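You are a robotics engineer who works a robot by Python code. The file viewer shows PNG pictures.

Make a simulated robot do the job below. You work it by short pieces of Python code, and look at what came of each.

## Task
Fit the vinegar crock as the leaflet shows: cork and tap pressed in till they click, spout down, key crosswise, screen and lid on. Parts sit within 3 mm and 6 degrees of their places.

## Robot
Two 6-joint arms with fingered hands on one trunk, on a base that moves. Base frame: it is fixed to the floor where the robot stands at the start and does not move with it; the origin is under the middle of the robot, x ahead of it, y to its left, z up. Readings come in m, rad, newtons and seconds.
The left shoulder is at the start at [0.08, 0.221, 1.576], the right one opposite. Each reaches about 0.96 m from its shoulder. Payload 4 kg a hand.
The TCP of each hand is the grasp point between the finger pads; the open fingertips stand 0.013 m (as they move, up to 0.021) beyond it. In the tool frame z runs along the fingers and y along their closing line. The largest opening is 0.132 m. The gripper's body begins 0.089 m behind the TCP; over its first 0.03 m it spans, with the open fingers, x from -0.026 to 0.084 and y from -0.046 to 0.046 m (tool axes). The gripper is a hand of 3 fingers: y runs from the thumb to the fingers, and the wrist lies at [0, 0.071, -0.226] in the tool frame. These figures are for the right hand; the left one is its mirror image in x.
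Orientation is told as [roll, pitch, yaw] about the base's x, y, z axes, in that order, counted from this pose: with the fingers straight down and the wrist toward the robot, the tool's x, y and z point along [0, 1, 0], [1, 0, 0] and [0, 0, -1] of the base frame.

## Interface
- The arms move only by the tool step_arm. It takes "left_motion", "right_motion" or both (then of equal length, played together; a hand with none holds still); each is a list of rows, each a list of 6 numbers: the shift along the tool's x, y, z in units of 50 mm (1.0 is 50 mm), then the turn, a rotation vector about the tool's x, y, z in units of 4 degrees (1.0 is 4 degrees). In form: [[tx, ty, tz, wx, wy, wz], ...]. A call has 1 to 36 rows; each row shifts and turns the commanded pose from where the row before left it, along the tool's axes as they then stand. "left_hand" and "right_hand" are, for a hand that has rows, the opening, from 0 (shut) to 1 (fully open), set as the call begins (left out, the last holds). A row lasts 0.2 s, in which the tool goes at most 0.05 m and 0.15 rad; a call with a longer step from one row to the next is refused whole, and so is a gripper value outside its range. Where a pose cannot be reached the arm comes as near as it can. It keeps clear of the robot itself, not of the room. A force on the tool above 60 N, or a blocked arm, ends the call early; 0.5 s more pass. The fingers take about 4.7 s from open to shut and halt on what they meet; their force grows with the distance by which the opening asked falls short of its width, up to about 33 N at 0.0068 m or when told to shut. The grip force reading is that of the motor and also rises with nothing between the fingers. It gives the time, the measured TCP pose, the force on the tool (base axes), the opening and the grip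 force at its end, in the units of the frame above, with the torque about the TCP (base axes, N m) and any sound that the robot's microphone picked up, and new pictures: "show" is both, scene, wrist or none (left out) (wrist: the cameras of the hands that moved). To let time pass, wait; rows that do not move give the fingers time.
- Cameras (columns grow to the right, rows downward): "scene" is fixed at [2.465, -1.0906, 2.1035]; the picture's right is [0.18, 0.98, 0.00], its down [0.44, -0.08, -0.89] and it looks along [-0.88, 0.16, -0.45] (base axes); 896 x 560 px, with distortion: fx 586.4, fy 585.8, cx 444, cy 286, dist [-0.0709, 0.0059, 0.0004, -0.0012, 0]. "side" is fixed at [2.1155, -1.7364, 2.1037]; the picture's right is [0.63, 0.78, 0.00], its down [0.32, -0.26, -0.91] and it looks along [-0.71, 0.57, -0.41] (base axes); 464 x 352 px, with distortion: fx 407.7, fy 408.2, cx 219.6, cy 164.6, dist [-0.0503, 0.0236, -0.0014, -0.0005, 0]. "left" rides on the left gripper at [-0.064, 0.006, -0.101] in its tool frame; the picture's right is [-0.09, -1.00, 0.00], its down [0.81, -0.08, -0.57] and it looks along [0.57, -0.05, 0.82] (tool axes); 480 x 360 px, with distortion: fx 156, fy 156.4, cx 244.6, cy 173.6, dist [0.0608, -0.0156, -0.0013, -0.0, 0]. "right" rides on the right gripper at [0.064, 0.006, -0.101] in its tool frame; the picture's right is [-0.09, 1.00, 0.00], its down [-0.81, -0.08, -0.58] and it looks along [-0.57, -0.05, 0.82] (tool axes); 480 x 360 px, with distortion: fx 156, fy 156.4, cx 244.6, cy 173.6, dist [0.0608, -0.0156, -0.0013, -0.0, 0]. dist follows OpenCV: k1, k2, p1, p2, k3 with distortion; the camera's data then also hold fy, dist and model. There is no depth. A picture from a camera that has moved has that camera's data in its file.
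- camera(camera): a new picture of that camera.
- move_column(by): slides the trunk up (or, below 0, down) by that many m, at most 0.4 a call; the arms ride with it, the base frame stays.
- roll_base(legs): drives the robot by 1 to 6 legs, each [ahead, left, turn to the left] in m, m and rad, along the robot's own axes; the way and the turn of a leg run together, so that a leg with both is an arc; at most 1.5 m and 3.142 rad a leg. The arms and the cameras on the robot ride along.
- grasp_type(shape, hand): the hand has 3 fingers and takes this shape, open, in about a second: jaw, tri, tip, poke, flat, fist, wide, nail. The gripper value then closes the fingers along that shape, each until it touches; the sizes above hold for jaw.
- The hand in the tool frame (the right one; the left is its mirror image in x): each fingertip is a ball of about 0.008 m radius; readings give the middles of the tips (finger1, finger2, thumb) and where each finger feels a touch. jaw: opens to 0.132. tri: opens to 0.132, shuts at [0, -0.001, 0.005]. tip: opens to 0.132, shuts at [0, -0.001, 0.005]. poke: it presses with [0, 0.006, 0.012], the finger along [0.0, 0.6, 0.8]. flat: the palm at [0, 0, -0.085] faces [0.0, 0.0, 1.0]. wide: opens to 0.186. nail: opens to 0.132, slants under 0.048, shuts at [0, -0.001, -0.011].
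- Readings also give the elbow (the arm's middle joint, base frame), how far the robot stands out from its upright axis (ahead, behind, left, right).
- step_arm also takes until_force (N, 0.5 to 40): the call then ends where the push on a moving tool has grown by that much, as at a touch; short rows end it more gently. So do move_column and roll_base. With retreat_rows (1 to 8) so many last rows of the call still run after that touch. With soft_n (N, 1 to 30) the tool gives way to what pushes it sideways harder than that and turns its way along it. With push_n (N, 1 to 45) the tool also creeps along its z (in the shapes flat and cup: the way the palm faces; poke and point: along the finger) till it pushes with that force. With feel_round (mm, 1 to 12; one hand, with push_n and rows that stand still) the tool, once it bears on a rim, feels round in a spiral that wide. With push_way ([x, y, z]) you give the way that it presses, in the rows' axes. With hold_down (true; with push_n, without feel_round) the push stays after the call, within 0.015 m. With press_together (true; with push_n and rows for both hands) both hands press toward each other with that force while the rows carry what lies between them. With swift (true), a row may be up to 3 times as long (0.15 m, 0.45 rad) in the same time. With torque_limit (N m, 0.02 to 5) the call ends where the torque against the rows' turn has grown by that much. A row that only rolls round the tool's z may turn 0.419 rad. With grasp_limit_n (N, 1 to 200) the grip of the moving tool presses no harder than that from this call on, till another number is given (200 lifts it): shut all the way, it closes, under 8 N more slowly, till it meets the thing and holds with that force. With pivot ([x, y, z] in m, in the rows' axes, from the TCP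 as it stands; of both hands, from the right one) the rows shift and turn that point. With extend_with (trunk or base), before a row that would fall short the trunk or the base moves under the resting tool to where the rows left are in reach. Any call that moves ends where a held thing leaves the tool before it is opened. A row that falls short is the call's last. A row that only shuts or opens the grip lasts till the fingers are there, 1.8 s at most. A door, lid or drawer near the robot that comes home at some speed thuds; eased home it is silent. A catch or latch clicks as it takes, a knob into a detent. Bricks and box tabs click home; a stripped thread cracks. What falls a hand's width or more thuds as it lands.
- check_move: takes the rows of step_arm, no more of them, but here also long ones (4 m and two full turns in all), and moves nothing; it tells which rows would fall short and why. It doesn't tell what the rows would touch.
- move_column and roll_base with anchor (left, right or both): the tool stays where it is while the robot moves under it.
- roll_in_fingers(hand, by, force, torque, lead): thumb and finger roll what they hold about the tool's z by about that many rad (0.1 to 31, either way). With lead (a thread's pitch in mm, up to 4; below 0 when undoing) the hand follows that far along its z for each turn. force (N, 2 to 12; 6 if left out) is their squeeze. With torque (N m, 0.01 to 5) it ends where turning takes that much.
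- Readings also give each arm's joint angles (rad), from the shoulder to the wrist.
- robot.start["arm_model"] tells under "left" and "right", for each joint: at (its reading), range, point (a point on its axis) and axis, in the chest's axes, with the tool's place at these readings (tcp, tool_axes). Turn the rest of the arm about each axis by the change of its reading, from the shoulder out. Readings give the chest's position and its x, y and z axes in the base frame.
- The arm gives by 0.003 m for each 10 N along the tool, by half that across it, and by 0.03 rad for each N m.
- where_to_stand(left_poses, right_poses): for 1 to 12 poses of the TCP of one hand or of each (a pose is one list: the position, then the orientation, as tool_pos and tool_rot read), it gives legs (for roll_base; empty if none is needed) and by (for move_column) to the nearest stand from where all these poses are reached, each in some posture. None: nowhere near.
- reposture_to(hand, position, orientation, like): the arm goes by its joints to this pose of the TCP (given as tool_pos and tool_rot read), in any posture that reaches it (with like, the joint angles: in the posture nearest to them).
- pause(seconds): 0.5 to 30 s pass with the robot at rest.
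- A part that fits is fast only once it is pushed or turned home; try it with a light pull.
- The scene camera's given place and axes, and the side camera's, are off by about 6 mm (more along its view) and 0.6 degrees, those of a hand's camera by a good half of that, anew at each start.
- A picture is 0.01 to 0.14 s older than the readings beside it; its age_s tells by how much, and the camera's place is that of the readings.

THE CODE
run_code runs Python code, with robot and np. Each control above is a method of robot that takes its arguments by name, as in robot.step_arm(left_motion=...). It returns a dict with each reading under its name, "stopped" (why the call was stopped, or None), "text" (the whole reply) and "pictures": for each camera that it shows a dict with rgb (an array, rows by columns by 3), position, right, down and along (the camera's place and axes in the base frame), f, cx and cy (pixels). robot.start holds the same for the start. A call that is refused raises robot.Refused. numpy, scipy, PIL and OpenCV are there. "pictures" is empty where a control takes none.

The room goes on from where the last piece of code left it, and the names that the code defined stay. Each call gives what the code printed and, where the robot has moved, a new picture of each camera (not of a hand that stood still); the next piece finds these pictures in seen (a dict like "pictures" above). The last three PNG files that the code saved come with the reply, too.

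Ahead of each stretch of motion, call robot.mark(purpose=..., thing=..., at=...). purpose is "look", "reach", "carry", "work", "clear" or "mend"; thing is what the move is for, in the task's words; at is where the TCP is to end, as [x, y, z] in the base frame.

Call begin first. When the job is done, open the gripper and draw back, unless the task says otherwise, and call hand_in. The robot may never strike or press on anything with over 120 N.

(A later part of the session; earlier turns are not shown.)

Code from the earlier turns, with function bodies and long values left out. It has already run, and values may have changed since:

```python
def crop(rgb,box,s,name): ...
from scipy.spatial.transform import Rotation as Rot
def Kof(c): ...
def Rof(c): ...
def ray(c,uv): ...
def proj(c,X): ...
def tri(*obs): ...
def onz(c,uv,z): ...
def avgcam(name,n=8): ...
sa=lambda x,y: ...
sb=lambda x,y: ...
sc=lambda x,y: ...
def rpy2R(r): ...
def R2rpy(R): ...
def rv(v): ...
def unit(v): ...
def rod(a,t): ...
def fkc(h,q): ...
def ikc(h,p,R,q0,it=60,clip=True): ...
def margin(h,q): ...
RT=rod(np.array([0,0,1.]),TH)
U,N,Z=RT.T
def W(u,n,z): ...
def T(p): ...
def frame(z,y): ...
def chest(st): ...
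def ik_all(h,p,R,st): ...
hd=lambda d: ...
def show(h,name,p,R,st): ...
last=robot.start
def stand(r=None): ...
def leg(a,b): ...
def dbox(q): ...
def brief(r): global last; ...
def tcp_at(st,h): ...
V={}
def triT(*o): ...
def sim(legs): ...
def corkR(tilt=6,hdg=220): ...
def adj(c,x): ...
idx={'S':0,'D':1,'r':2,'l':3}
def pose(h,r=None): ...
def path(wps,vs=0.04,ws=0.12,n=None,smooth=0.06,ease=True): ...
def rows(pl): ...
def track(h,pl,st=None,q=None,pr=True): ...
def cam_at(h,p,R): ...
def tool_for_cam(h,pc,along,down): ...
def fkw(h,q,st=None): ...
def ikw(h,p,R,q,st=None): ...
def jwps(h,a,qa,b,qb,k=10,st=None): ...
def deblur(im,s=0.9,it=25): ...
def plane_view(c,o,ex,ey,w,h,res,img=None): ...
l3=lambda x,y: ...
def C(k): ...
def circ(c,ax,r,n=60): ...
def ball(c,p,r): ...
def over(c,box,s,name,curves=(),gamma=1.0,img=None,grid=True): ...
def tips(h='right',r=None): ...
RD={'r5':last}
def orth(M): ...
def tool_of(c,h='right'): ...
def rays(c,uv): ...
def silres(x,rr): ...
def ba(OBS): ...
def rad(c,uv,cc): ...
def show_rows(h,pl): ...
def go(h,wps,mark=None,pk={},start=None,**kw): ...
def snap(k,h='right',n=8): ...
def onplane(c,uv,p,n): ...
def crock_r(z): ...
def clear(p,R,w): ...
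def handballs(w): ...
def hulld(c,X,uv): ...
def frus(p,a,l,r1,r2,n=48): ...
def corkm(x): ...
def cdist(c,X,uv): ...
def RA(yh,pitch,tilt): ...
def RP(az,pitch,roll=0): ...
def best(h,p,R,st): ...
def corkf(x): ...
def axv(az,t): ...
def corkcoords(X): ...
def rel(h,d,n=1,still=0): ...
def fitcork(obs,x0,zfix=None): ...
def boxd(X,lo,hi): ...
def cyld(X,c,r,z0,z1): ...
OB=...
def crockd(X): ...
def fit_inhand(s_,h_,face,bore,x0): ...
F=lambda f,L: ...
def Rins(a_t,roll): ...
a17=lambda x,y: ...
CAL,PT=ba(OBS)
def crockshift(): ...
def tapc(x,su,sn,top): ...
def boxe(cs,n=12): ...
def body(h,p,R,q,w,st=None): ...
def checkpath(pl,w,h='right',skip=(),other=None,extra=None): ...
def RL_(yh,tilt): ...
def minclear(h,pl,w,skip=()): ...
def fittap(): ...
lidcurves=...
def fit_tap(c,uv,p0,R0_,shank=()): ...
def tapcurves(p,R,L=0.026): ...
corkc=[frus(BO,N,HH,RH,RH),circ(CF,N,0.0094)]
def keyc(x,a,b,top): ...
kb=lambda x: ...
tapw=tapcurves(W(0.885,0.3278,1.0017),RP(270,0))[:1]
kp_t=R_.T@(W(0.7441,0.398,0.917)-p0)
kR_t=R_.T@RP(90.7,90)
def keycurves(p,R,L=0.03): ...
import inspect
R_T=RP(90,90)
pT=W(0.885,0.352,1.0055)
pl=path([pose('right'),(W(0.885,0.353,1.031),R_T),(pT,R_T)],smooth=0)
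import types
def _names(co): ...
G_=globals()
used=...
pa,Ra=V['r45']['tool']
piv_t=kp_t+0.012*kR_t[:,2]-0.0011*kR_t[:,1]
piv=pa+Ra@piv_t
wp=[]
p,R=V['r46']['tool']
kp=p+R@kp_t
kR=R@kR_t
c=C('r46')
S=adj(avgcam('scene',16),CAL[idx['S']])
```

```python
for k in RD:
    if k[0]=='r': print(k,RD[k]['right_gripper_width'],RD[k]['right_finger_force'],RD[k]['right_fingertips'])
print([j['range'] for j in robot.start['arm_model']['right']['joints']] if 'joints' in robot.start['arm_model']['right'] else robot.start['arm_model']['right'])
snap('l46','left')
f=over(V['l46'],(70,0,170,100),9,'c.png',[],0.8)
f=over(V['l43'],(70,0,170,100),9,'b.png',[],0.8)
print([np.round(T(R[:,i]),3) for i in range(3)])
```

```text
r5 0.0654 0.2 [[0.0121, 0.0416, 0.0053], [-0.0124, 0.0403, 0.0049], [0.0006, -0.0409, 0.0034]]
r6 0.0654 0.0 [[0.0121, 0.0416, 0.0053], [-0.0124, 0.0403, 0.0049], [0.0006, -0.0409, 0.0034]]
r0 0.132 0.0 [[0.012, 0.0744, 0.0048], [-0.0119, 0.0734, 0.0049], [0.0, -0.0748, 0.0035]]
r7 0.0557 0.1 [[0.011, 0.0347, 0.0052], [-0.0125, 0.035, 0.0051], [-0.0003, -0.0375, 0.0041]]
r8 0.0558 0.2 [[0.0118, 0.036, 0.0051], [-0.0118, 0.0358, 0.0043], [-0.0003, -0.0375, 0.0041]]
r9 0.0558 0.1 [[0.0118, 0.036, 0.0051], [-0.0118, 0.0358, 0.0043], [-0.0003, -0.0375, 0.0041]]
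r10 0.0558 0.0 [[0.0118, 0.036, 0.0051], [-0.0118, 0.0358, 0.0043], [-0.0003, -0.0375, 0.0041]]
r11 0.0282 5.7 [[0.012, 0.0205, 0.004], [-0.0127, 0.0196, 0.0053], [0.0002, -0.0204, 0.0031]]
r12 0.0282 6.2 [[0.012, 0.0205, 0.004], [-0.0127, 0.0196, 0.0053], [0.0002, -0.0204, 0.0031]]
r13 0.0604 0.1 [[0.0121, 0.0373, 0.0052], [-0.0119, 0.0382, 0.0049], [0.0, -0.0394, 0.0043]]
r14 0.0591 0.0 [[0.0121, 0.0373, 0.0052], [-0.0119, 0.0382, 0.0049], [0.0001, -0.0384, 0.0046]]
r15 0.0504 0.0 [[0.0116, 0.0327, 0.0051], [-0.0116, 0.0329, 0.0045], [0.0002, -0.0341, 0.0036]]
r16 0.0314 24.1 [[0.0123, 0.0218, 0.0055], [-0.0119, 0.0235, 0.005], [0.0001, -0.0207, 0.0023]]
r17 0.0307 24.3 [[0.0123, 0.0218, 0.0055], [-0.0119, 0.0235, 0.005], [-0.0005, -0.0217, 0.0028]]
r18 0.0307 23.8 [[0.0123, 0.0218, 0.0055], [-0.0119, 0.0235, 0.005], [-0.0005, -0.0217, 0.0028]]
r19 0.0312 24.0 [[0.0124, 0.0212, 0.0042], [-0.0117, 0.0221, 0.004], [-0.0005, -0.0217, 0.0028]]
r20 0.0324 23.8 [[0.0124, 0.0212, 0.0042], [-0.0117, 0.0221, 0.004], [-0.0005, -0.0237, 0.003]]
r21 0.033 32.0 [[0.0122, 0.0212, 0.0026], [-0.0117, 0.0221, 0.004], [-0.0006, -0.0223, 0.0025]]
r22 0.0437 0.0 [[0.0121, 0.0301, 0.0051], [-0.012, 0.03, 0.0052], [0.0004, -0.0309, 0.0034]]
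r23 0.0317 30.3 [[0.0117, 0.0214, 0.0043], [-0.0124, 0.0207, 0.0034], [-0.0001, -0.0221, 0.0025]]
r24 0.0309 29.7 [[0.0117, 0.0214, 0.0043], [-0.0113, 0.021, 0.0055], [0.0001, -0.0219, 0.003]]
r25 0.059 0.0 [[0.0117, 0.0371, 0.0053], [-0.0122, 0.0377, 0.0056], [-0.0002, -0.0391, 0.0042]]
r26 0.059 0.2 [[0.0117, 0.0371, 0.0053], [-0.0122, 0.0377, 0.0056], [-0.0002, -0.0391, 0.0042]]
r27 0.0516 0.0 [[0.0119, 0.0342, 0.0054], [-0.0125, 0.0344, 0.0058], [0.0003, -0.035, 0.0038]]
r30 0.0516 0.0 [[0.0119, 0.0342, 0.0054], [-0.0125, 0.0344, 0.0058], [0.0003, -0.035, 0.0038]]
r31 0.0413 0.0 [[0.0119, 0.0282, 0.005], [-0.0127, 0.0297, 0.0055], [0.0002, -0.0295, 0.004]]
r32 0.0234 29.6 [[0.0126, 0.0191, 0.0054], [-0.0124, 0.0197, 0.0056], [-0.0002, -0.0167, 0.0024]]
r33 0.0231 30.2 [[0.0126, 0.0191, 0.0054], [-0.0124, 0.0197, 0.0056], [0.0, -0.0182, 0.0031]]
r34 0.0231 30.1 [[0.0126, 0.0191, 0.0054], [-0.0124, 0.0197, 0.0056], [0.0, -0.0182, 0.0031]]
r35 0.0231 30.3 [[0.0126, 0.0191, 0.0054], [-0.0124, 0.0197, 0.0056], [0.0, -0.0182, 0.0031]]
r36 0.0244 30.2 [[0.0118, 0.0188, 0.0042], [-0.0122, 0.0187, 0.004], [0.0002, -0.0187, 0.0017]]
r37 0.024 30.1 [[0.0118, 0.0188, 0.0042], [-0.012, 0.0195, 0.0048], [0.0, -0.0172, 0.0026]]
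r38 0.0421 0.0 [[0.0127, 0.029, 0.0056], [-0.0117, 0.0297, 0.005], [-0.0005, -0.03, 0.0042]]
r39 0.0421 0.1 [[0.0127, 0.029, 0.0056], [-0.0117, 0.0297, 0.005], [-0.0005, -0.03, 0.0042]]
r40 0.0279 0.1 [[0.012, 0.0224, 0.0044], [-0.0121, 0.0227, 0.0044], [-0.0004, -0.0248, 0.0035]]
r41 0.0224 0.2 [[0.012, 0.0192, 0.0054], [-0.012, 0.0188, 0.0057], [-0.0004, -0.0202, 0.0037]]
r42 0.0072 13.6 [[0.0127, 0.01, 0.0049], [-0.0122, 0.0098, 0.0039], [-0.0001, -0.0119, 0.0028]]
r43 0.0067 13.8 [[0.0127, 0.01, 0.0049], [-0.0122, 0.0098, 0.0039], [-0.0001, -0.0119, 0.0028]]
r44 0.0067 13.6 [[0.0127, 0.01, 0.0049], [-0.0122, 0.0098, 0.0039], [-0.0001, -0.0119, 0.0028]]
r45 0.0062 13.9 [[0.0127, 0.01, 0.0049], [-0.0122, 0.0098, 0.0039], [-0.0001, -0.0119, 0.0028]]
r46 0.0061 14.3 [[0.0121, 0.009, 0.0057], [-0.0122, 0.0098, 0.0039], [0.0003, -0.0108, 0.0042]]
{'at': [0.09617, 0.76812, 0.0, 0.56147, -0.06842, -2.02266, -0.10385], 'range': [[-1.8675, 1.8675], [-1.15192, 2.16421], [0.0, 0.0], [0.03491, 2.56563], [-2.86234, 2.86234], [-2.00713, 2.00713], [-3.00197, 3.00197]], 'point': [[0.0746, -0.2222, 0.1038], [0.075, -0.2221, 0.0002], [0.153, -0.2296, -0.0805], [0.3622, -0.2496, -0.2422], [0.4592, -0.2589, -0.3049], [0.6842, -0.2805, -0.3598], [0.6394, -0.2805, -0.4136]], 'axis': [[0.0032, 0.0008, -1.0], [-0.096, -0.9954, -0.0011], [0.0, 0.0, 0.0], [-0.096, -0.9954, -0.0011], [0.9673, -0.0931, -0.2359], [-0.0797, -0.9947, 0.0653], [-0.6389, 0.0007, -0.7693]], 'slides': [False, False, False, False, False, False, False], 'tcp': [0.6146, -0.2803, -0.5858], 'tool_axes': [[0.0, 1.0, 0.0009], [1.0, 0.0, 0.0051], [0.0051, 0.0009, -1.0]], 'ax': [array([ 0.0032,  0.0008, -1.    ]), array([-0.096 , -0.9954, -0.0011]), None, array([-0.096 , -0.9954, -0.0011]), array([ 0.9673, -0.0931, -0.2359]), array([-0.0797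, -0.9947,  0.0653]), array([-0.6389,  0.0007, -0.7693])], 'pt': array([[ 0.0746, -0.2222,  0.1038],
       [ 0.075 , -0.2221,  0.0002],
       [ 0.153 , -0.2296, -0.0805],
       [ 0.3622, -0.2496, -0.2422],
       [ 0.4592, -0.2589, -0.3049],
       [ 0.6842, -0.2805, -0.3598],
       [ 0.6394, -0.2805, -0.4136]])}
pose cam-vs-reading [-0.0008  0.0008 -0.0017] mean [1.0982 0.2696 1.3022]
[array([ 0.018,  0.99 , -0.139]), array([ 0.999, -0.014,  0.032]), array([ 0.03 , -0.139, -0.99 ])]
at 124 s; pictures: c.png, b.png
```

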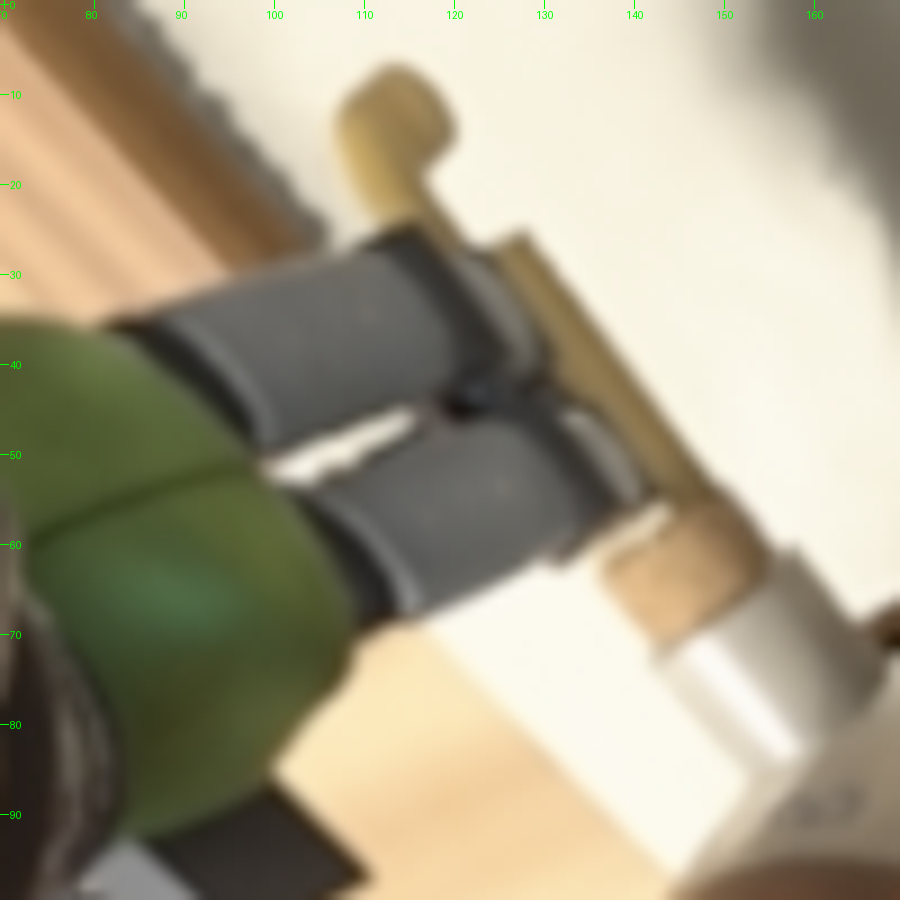

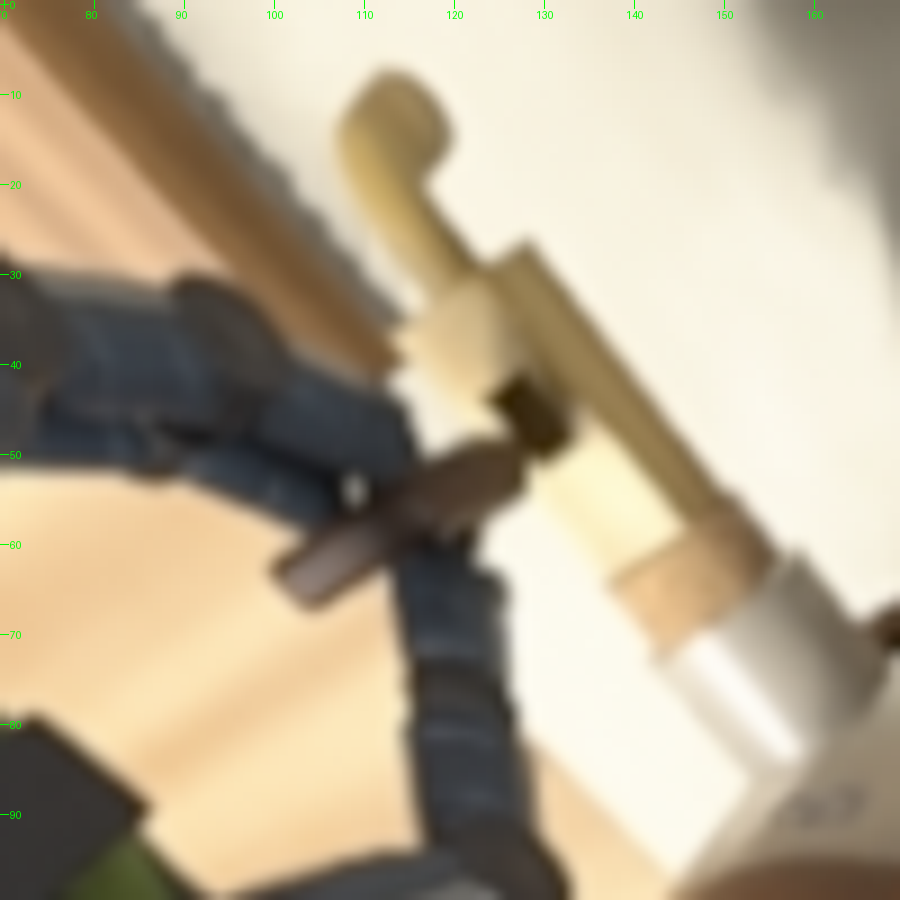

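```python
pa,Ra=wp[-1]
pa=(pa+V['r46']['tool'][0])/2
R_T=rod(N,-np.radians(2))@RP(90,100);print([np.round(T(R_T[:,i]),3) for i in range(3)])
pT=W(0.8847,0.3535,1.001)-R_T@np.array([0,-0.0003,0.0045])
p1=pa+W(0,0,0.001)
pl=path([(pa,Ra),(p1,R_T)],n=6,ease=False)+path([(p1,R_T),(pT,R_T)],n=6)[1:]
checkpath(pl[6:],0.04)
rw=rows(pl);print(robot.check_move(right_motion=rw)['text'])
robot.mark(purpose='mend',thing='cork and tap',at=[float(v) for v in pT])
r=robot.step_arm(right_motion=rw,right_hand=0.30,until_force=3);brief(r)
snap('r47');p,R=V['r47']['tool'];c=C('r47');print(T(pT))
f=over(c,(180,110,300,230),8,'a.png',[],0.7)
f=over(c,(180,110,300,230),8,'b.png',tapw+corkc,0.7)
```

```text
[array([ 0.006,  0.985, -0.174]), array([ 0.999, -0.   ,  0.035]), array([ 0.034, -0.174, -0.984])]
0 [0.885 0.353 1.033] [-0.61  0.47  0.    1.21 -0.64 -1.98 -0.95] e0.000 [(0.012, 'tap'), (0.016, 'cork')] 
1 [0.885 0.353 1.03 ] [-0.61  0.47  0.    1.2  -0.64 -1.97 -0.94] e0.000 [(0.01, 'tap'), (0.015, 'cork')] 
2 [0.885 0.353 1.025] [-0.61  0.47  0.    1.18 -0.63 -1.96 -0.93] e0.000 [(0.008, 'tap'), (0.012, 'cork')] 
3 [0.885 0.354 1.019] [-0.61  0.47  0.    1.17 -0.63 -1.95 -0.92] e0.000 [(0.007, 'tap'), (0.01, 'cork')] 
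4 [0.885 0.354 1.014] [-0.61  0.47  0.    1.15 -0.63 -1.94 -0.91] e0.000 [(0.007, 'tap'), (0.008, 'cork')] 
5 [0.885 0.354 1.008] [-0.61  0.47  0.    1.14 -0.62 -1.92 -0.9 ] e0.000 [(0.007, 'tap'), (0.008, 'cork')] 
6 [0.885 0.354 1.005] [-0.61  0.47  0.    1.13 -0.62 -1.92 -0.9 ] e0.000 [(0.007, 'tap'), (0.008, 'cork')] 
every row is in reach
right fingertips at the last pose, as now bent (base frame): [[0.964, 0.001, 0.998], [0.956, -0.021, 1.002], [0.941, -0.002, 1.001]]
stopped: None t 127.3 stand [  0.792   0.904 -82.934   1.572]
left T [1.0986 0.2693 1.3031] F [-0.3  0.6 -1.8] M [-0.02  0.    0.  ] w 0.023 g 19.5 q [-0.012, 0.576, 0.0, 1.878, -0.384, -1.759, -2.295]
right T [0.881  0.353  1.0034] F [ 0.5 -0.1  0.5] M [0.01 0.   0.  ] w 0.0397 g 0.1 q [-0.611, 0.454, 0.0, 1.164, -0.632, -1.925, -0.908]
left_touch [[-0.0083, 0.0137, 0.0055], [0.0092, 0.0148, 0.0039], [-0.0002, -0.0125, 0.0032]]
right joints allow a turn about the tool's z of [0.175, -2.094]
pose cam-vs-reading [0.0015 0.0002 0.0014] mean [0.8818 0.3531 1.0041]
[0.8848 0.3543 1.0054]
at 127 s; pictures: scene, right, side, a.png, b.png
```

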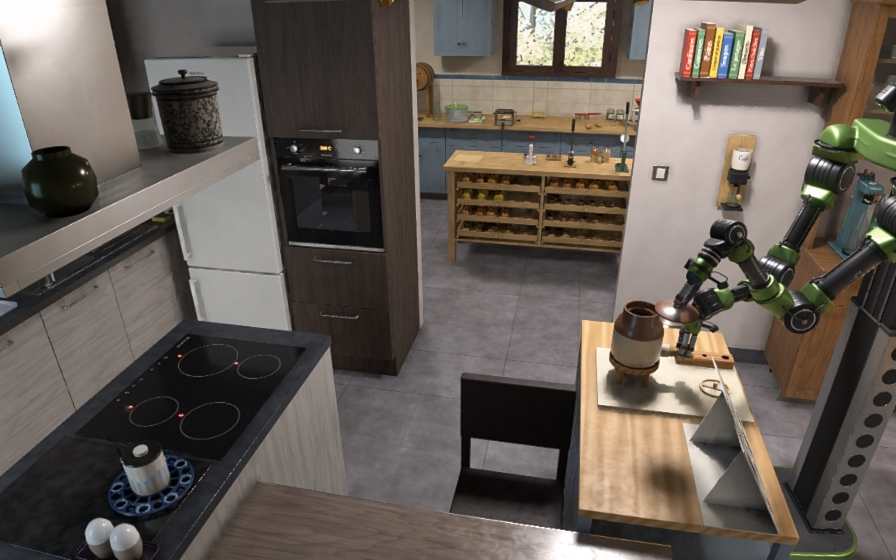

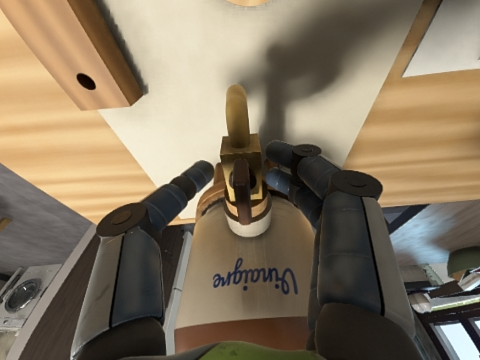

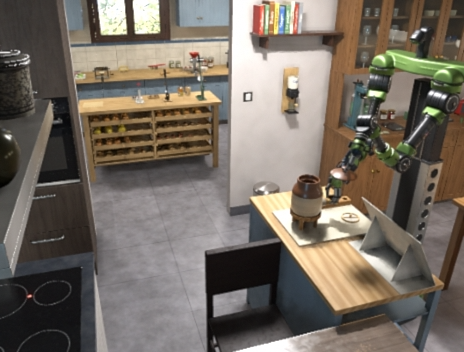

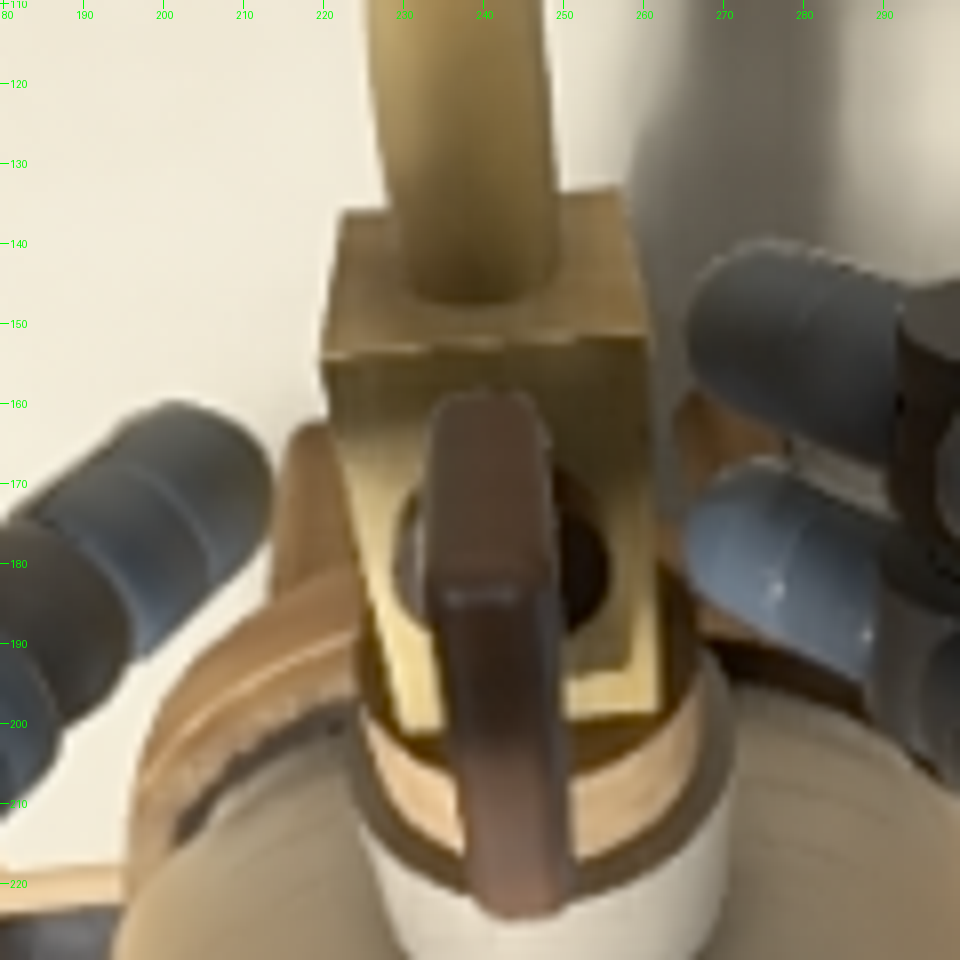

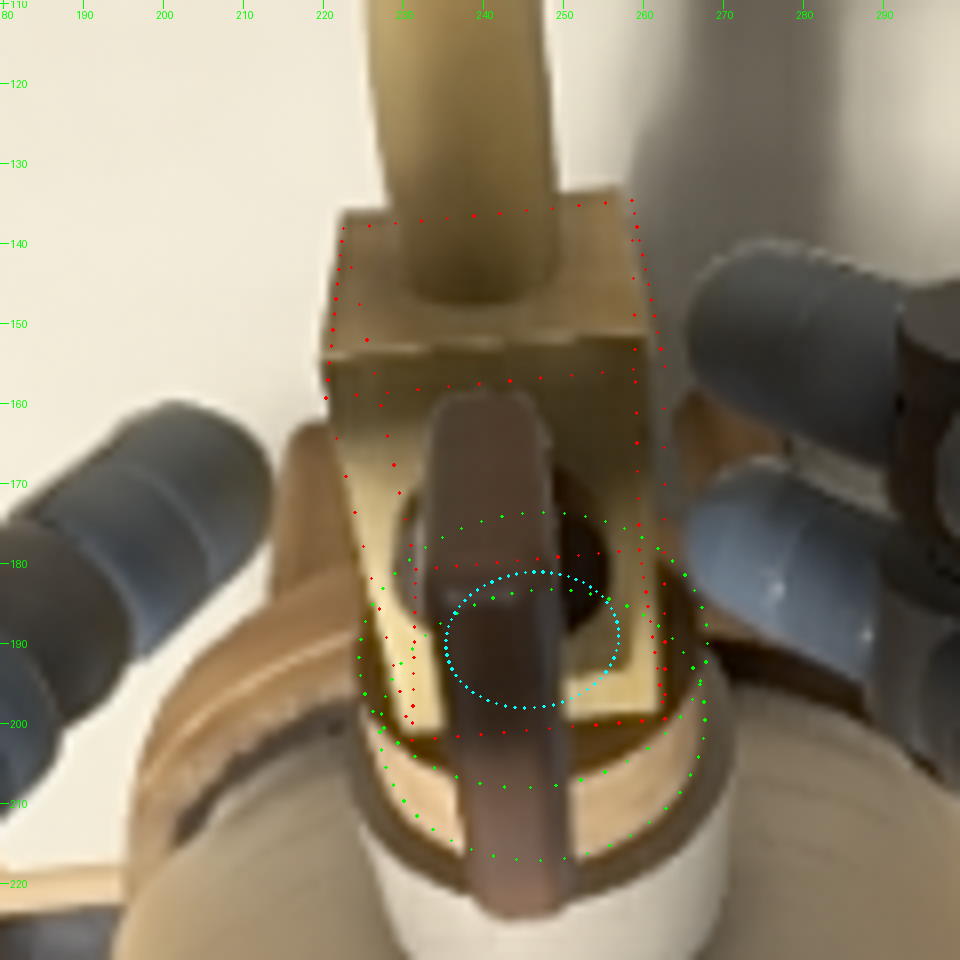

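```python
from scipy.optimize import least_squares
def fittap(c,uvs,sel=range(6),hw=0.013):
    X0=np.array([[-hw,0.0228,-0.0118],[hw,0.0228,-0.0118],[-hw,0.0228,0.0118],[hw,0.0228,0.0118],[-hw,-0.0228,0.0118],[hw,-0.0228,0.0118]])[list(sel)]
    def res(x): return (proj(c,(x[:3]+X0@rv(x[3:]).T)@RT.T)-uvs).ravel()
    s=least_squares(res,[0.885,0.3506,1.0017,0,0,0]);return s.x[:3],np.degrees(s.x[3:]),np.round(s.fun,2)
uvs=np.array([f(*q_) for q_ in [(342,211),(619,186),(319,361),(648,333),(402,735),(660,712)]])
for hw in (0.013,0.0128,0.0125):
    o=fittap(c,uvs,hw=hw);print(o,R.T@(W(*o[0])-p))
print(last['right_fingertips'],[T(p+R@np.array(t_)) for t_ in last['right_fingertips']])
S=adj(avgcam('scene',16),CAL[idx['S']]);S47=S
f=over(S,(648,316,708,366),16,'c.png',[],0.8)
```

```text
(array([0.8843, 0.3509, 1.    ]), array([-3.8013, -0.3133,  0.0161]), array([-0.34,  0.4 ,  0.42,  0.19, -0.33,  0.01,  0.3 , -0.26,  0.14,
       -0.31, -0.21, -0.  ])) [-0.0015  0.0024  0.0046]
(array([0.8844, 0.3513, 1.0005]), array([-3.5686, -0.2706, -0.0163]), array([-0.21,  0.19,  0.24,  0.02, -0.14,  0.05,  0.16, -0.19,  0.32,
       -0.18, -0.38,  0.14])) [-0.0011  0.0025  0.004 ]
(array([0.8844, 0.352 , 1.0012]), array([-3.2217, -0.2108, -0.0624]), array([-0.02, -0.12, -0.03, -0.24,  0.14,  0.11, -0.07, -0.08,  0.6 ,
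        0.  , -0.63,  0.36])) [-0.0006  0.0025  0.0031]
[[0.0114, 0.0281, 0.0058], [-0.0118, 0.027, 0.005], [-0.0012, -0.028, 0.0045]] [array([0.91  , 0.3635, 0.9972]), array([0.9089, 0.3408, 1.002 ]), array([0.8539, 0.3509, 0.9992])]
at 127 s; pictures: c.png
```

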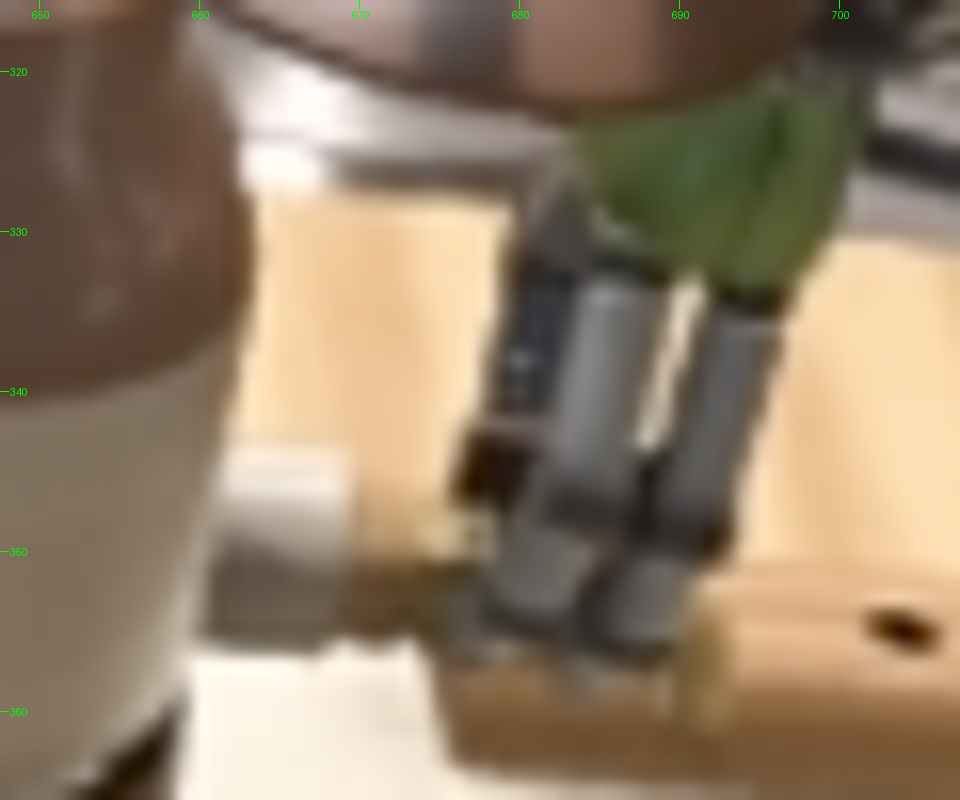

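```python
robot.mark(purpose='mend',thing='cork and tap',at=[float(v) for v in p+W(0.002,0,0.0008)])
r=robot.step_arm(right_motion=rel('right',W(0.002,0,0.0008),1,5),right_hand=0.0,grasp_limit_n=30);brief(r)
snap('r48');p,R=V['r48']['tool'];c=C('r48');print(last['right_fingertips'])
f=over(c,(180,110,300,230),8,'a.png',[],0.7)
```

```text
stopped: None t 128.8 stand [  0.792   0.904 -82.934   1.571]
left T [1.0984 0.2692 1.303 ] F [-0.6 -0.3 -3.2] M [0.02 0.01 0.03] w 0.0234 g 20.3 q [-0.012, 0.576, 0.0, 1.878, -0.384, -1.759, -2.295]
right T [0.8832 0.3526 1.0051] F [-0.2  0.   0.5] M [ 0.02 -0.01  0.01] w 0.0248 g 30.1 q [-0.614, 0.459, 0.0, 1.159, -0.63, -1.927, -0.904]
left_mean force [0.0, 0.08, -2.32]
left_touch [[-0.0086, 0.0138, 0.0053], [0.009, 0.0147, 0.004], [-0.0005, -0.0123, 0.0035]]
right_mean force [0.45, 0.07, 0.19]
right_touch [[0.0107, 0.0129, 0.004], [-0.0118, 0.0129, 0.0035], [-0.0003, -0.0132, 0.003]]
right joints allow a turn about the tool's z of [0.175, -2.094]
pose cam-vs-reading [0.0012 0.0015 0.0003] mean [0.8838 0.3533 1.0053]
[[0.012, 0.0181, 0.0054], [-0.0117, 0.0178, 0.0038], [-0.0004, -0.019, 0.0017]]
at 129 s; pictures: scene, right, side, a.png
```

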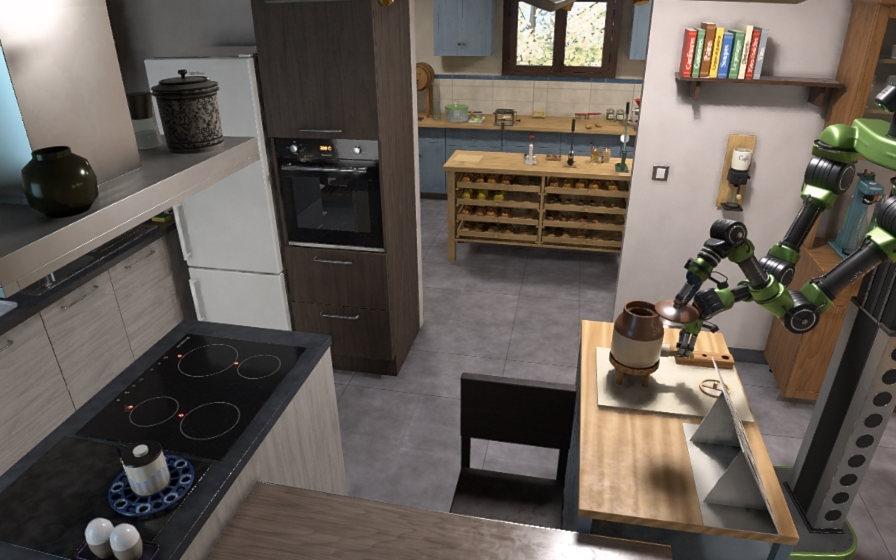

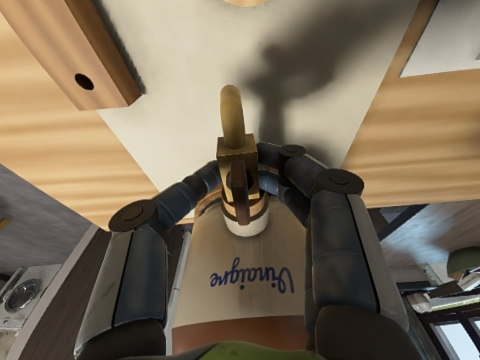

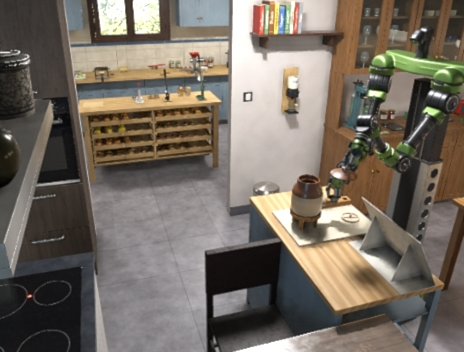

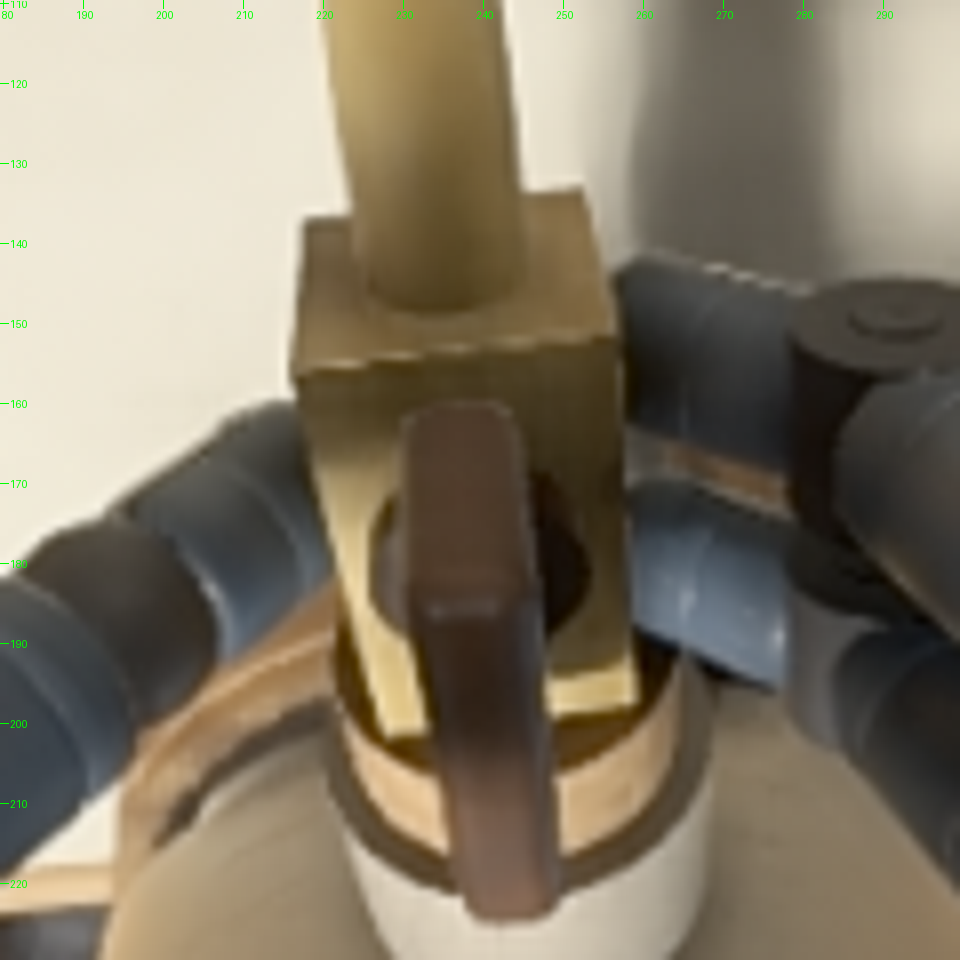

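```python
uvs=np.array([f(*q_) for q_ in [(303,218),(583,187),(289,374),(620,335),(384,740),(638,704)]])
for hw in (0.013,0.0128):
    o=fittap(c,uvs,hw=hw);print(o,R.T@(W(*o[0])-p))
f37=over(C('r37'),(180,110,300,230),8,'/tmp/x.png',[],0.8)
print(fittap(C('r37'),np.array([f37(*q_) for q_ in [(647,694),(378,723),(656,588),(327,622),(595,157),(324,187)]]),hw=0.0128))
f46=over(C('r46'),(180,100,300,220),8,'/tmp/x.png',[],0.8)
print(fittap(C('r46'),np.array([f46(*q_) for q_ in [(323,172),(564,143),(304,272),(578,238)]]),sel=range(4),hw=0.0128))
import os;os.remove('/tmp/x.png')
```

```text
(array([0.8837, 0.3512, 1.0011]), array([-2.6494,  2.5294,  0.131 ]), array([-0.21,  0.41,  0.23, -0.04, -0.14,  0.04,  0.2 , -0.2 ,  0.  ,
       -0.38, -0.1 ,  0.19])) [-0.0014 -0.0003  0.0045]
(array([0.8837, 0.3516, 1.0016]), array([-2.4196,  2.5537,  0.1053]), array([-0.09,  0.2 ,  0.05, -0.21,  0.03,  0.07,  0.05, -0.12,  0.19,
       -0.27, -0.26,  0.34])) [-0.0011 -0.0002  0.0039]
(array([0.8847, 0.3504, 1.0027]), array([-0.7444,  0.0966,  0.3492]), array([ 0.1 ,  0.28,  0.04,  0.  , -0.17,  0.05,  0.19, -0.08, -0.35,
       -0.03,  0.18, -0.22]))
(array([0.8844, 0.351 , 1.0021]), array([-3.0175, -0.1279,  0.2751]), array([ 0.13,  0.04, -0.14, -0.05, -0.1 , -0.04,  0.1 ,  0.05]))
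at 129 s; pictures: none, as the robot has not moved
```

```python
ct=np.array([-0.0011,-0.0002,0.0039])
Rb=rod(U,np.radians(2.2))@rod(N,-np.radians(2.4))@R
pb=p+R@ct+W(0.0005,-0.001,0.0008)-Rb@ct
pc=pb+W(0,-0.007,0)
pl=path([(p,R),(pb,Rb)],n=2,ease=False)+path([(pb,Rb),(pc,Rb)],n=7,ease=False)[1:]
robot.mark(purpose='mend',thing='cork and tap',at=[float(v) for v in pb])
r=robot.step_arm(right_motion=rows(pl)+[[0]*6]*3,until_force=21);brief(r)
snap('r49');p,R=V['r49']['tool'];c=C('r49');print(last['right_fingertips'],np.degrees(T(Rot.from_matrix(R@Rb.T).as_rotvec())))
f=over(c,(180,110,300,230),8,'a.png',[],0.7)
```

```text
stopped: None t 131.4 stand [  0.792   0.904 -82.934   1.572]
left T [1.0981 0.2712 1.3034] F [-0.3  0.5 -1.5] M [ 0.01 -0.03 -0.01] w 0.0234 g 20.3 q [-0.012, 0.578, 0.0, 1.873, -0.382, -1.758, -2.293]
right T [0.8846 0.35   1.0061] F [-2.6 12.3 -2.5] M [ 0.03  0.01 -0.02] w 0.0246 g 30.0 q [-0.583, 0.478, 0.0, 1.141, -0.576, -1.92, -0.937]
left_mean force [0.26, -0.15, -2.24]
left_touch [[-0.0079, 0.0142, 0.0061], [0.0094, 0.0156, 0.0047], [-0.0002, -0.0124, 0.0043]]
right_mean force [2.52, 11.44, -1.79]
right_touch [[0.012, 0.013, 0.0039], [-0.0115, 0.0133, 0.0039], [-0.0002, -0.013, 0.0029]]
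right joints allow a turn about the tool's z of [0.175, -2.094]
heard snap, snap
pose cam-vs-reading [ 0.0018  0.0001 -0.0005] mean [0.8855 0.3501 1.0059]
[[0.012, 0.0181, 0.0054], [-0.0117, 0.0178, 0.0038], [-0.0004, -0.019, 0.0017]] [ 0.667  -0.0456  0.1142]
at 131 s; pictures: scene, side, a.png
```

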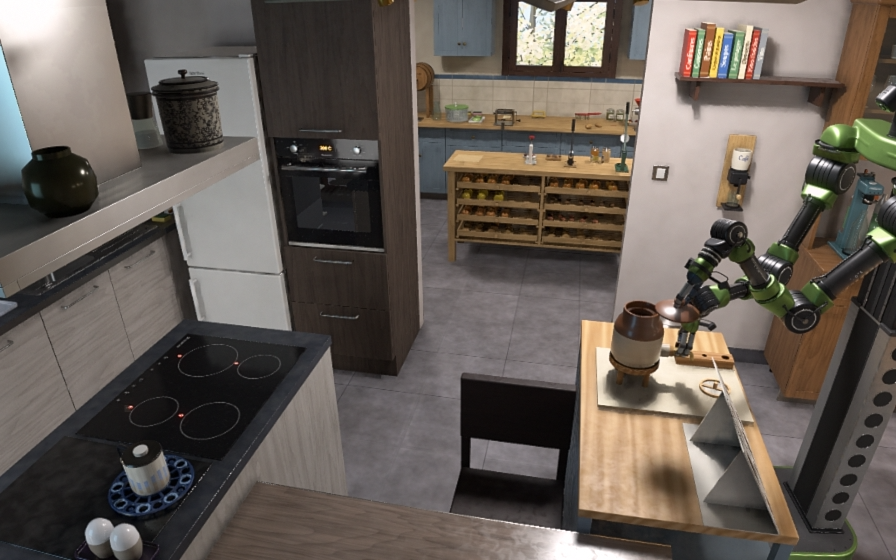

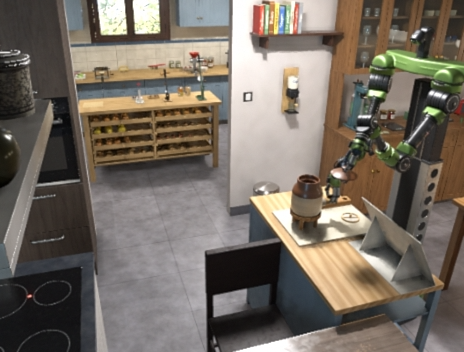

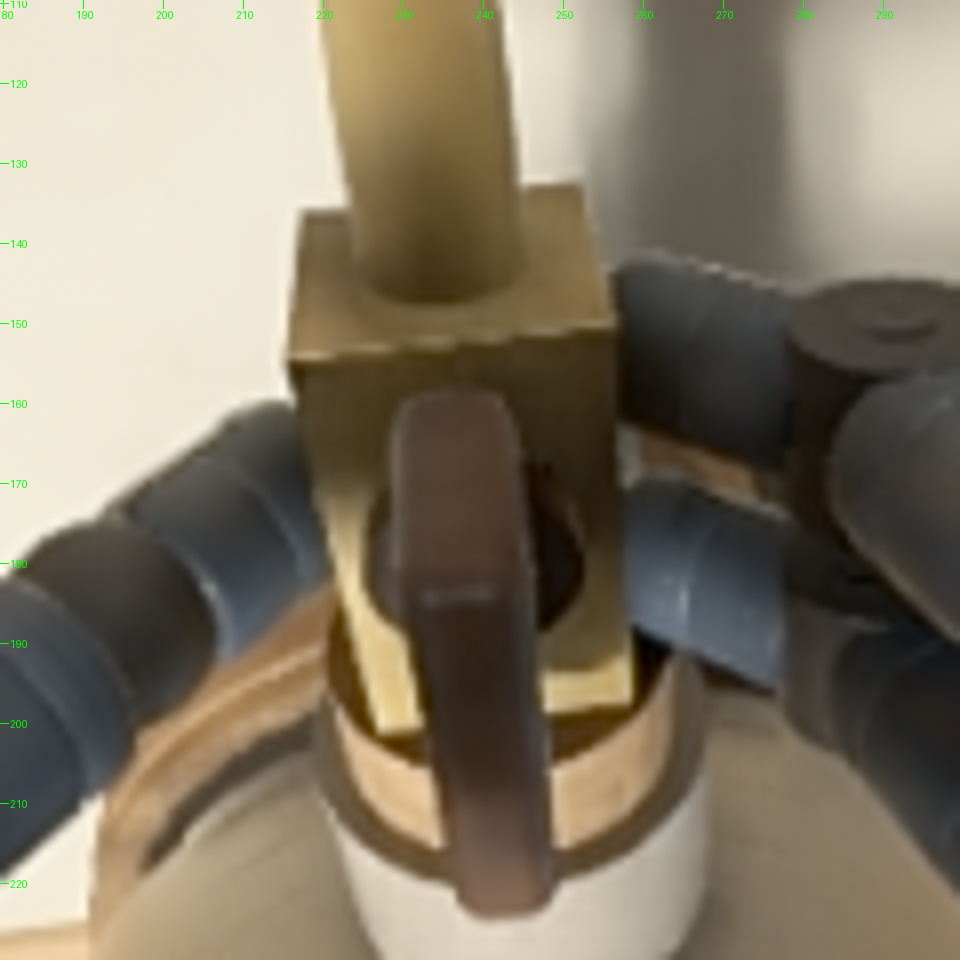

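```python
robot.mark(purpose='work',thing='tap',at=[float(v) for v in p+W(0,0.0015,0)])
r=robot.step_arm(right_motion=rel('right',W(-0.0004,0.0062,-0.0003),4,3));brief(r)
print(T(r['right_mean force']))
snap('r50');p,R=V['r50']['tool'];c=C('r50');print(last['right_fingertips'])
f=over(c,(180,110,300,230),8,'a.png',[],0.7)
```

```text
stopped: None t 132.9 stand [  0.792   0.904 -82.934   1.571]
left T [1.0983 0.2708 1.3016] F [-0.3 -0.  -2.3] M [ 0.   -0.01 -0.01] w 0.0234 g 19.9 q [-0.012, 0.576, 0.0, 1.878, -0.384, -1.759, -2.295]
right T [0.8849 0.3507 1.0061] F [-3.6 -2.6  0.1] M [-0.03  0.06 -0.04] w 0.0243 g 30.4 q [-0.59, 0.466, 0.0, 1.161, -0.579, -1.925, -0.929]
left_mean force [0.04, -0.11, -2.44]
left_touch [[-0.0082, 0.0134, 0.0057], [0.0087, 0.0154, 0.0037], [0.0001, -0.0125, 0.0042]]
right_mean force [-2.88, 1.39, -0.13]
right_touch [[0.0107, 0.0126, 0.0037], [-0.012, 0.0123, 0.0036], [0.0003, -0.0146, 0.0027]]
right joints allow a turn about the tool's z of [0.175, -2.094]
[-3.1917  0.1986 -0.13  ]
pose cam-vs-reading [0.0007 0.0002 0.0012] mean [0.8852 0.3508 1.0067]
[[0.012, 0.0171, 0.0047], [-0.0117, 0.0178, 0.0038], [-0.0003, -0.0191, 0.0029]]
at 133 s; pictures: scene, side, a.png
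```

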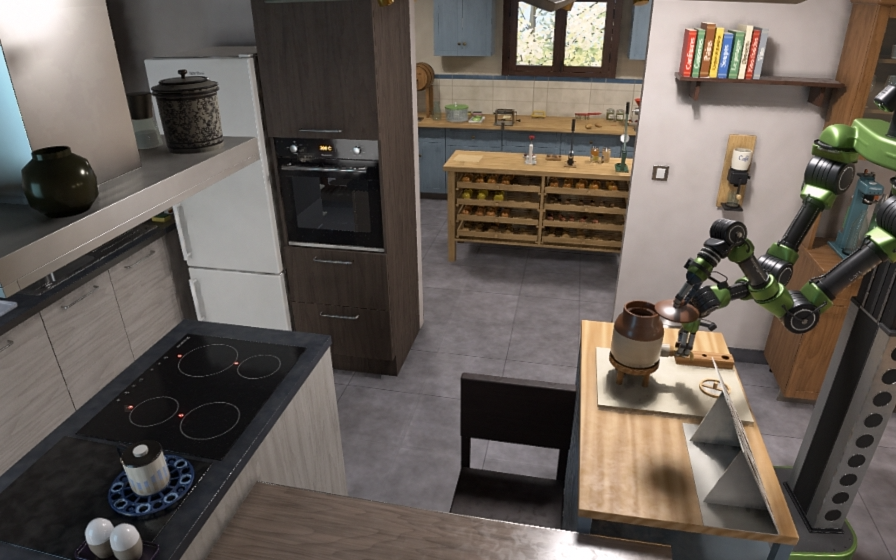

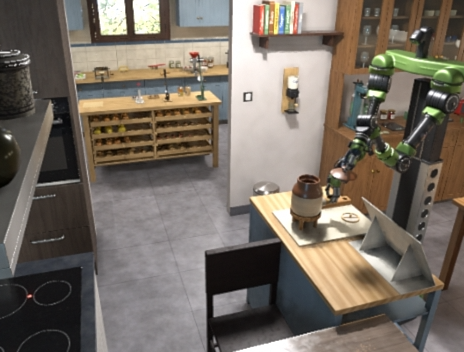

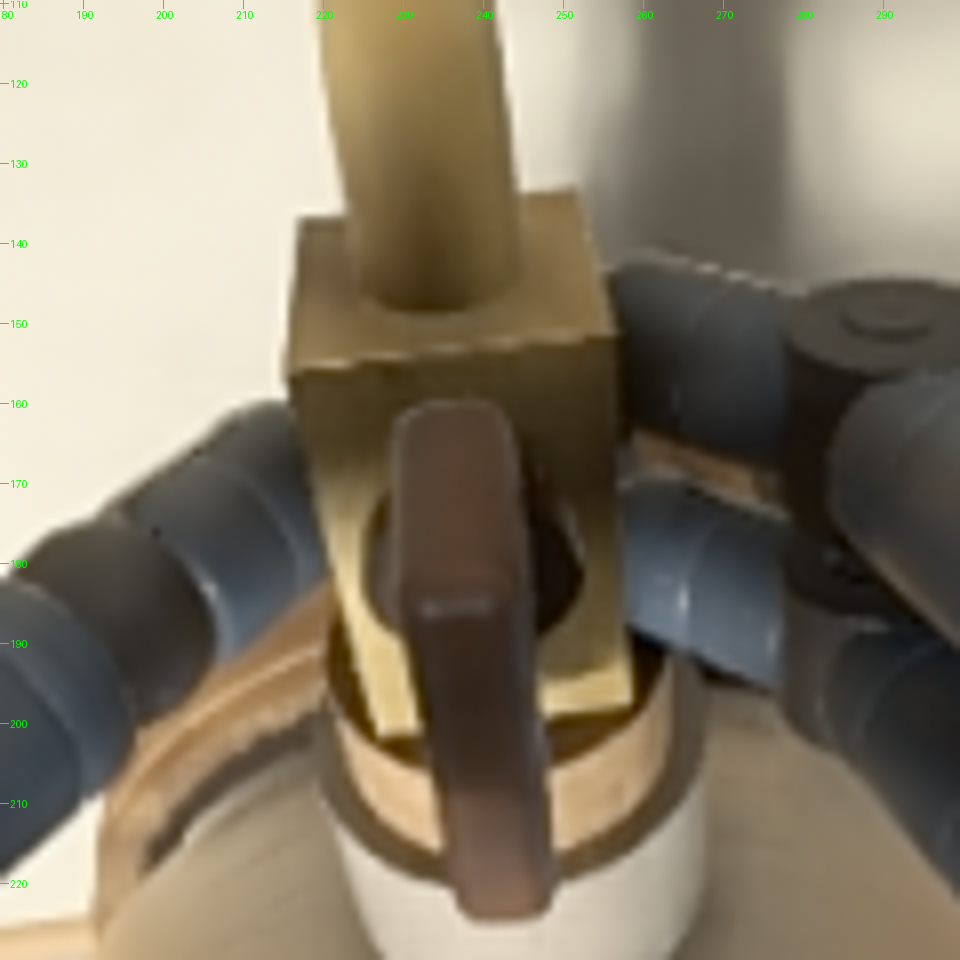

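```python
robot.mark(purpose='reach',thing='key',at=[float(v) for v in p+W(-0.0005,0.002,0.026)])
rw=rel('right',W(-0.0013,-0.001,0),1,4)+rel('right',W(-0.0003,0.0015,0.026),5)
print(robot.check_move(right_motion=rw)['text'])
r=robot.step_arm(right_motion=rw,right_hand=0.26);brief(r)
snap('r51');p,R=V['r51']['tool'];c=C('r51');print(last['right_fingertips'])
f=over(c,(190,105,290,205),9,'a.png',[],0.7)
f=over(c,(190,105,290,205),9,'b.png',tapw+keycurves(W(0.885,0.3528,1.018),frame(-Z,U))[:1],0.7)
```

```text
every row is in reach
right fingertips at the last pose, as now bent (base frame): [[0.971, -0.003, 1.027], [0.963, -0.026, 1.03], [0.933, 0.0, 1.028]]
stopped: None t 135.4 stand [  0.792   0.904 -82.934   1.572]
left T [1.0979 0.2703 1.3023] F [-0.3 -0.4 -2.7] M [ 0.01 -0.04 -0.03] w 0.0234 g 19.9 q [-0.012, 0.576, 0.0, 1.878, -0.384, -1.759, -2.295]
right T [0.8835 0.3499 1.0325] F [ 0.4 -0.2  0.2] M [ 0.   -0.03 -0.03] w 0.0338 g 0.0 q [-0.586, 0.459, 0.0, 1.253, -0.599, -1.99, -0.983]
left_touch [[-0.0074, 0.0146, 0.0058], [0.0088, 0.0151, 0.0045], [0.0003, -0.0125, 0.0037]]
right joints allow a turn about the tool's z of [0.0, -2.094]
pose cam-vs-reading [0.0007 0.0039 0.001 ] mean [0.8839 0.3518 1.033 ]
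[[0.0119, 0.0248, 0.0052], [-0.012, 0.0246, 0.0054], [0.0004, -0.0262, 0.004]]
at 135 s; pictures: scene, right, side, a.png, b.png
```

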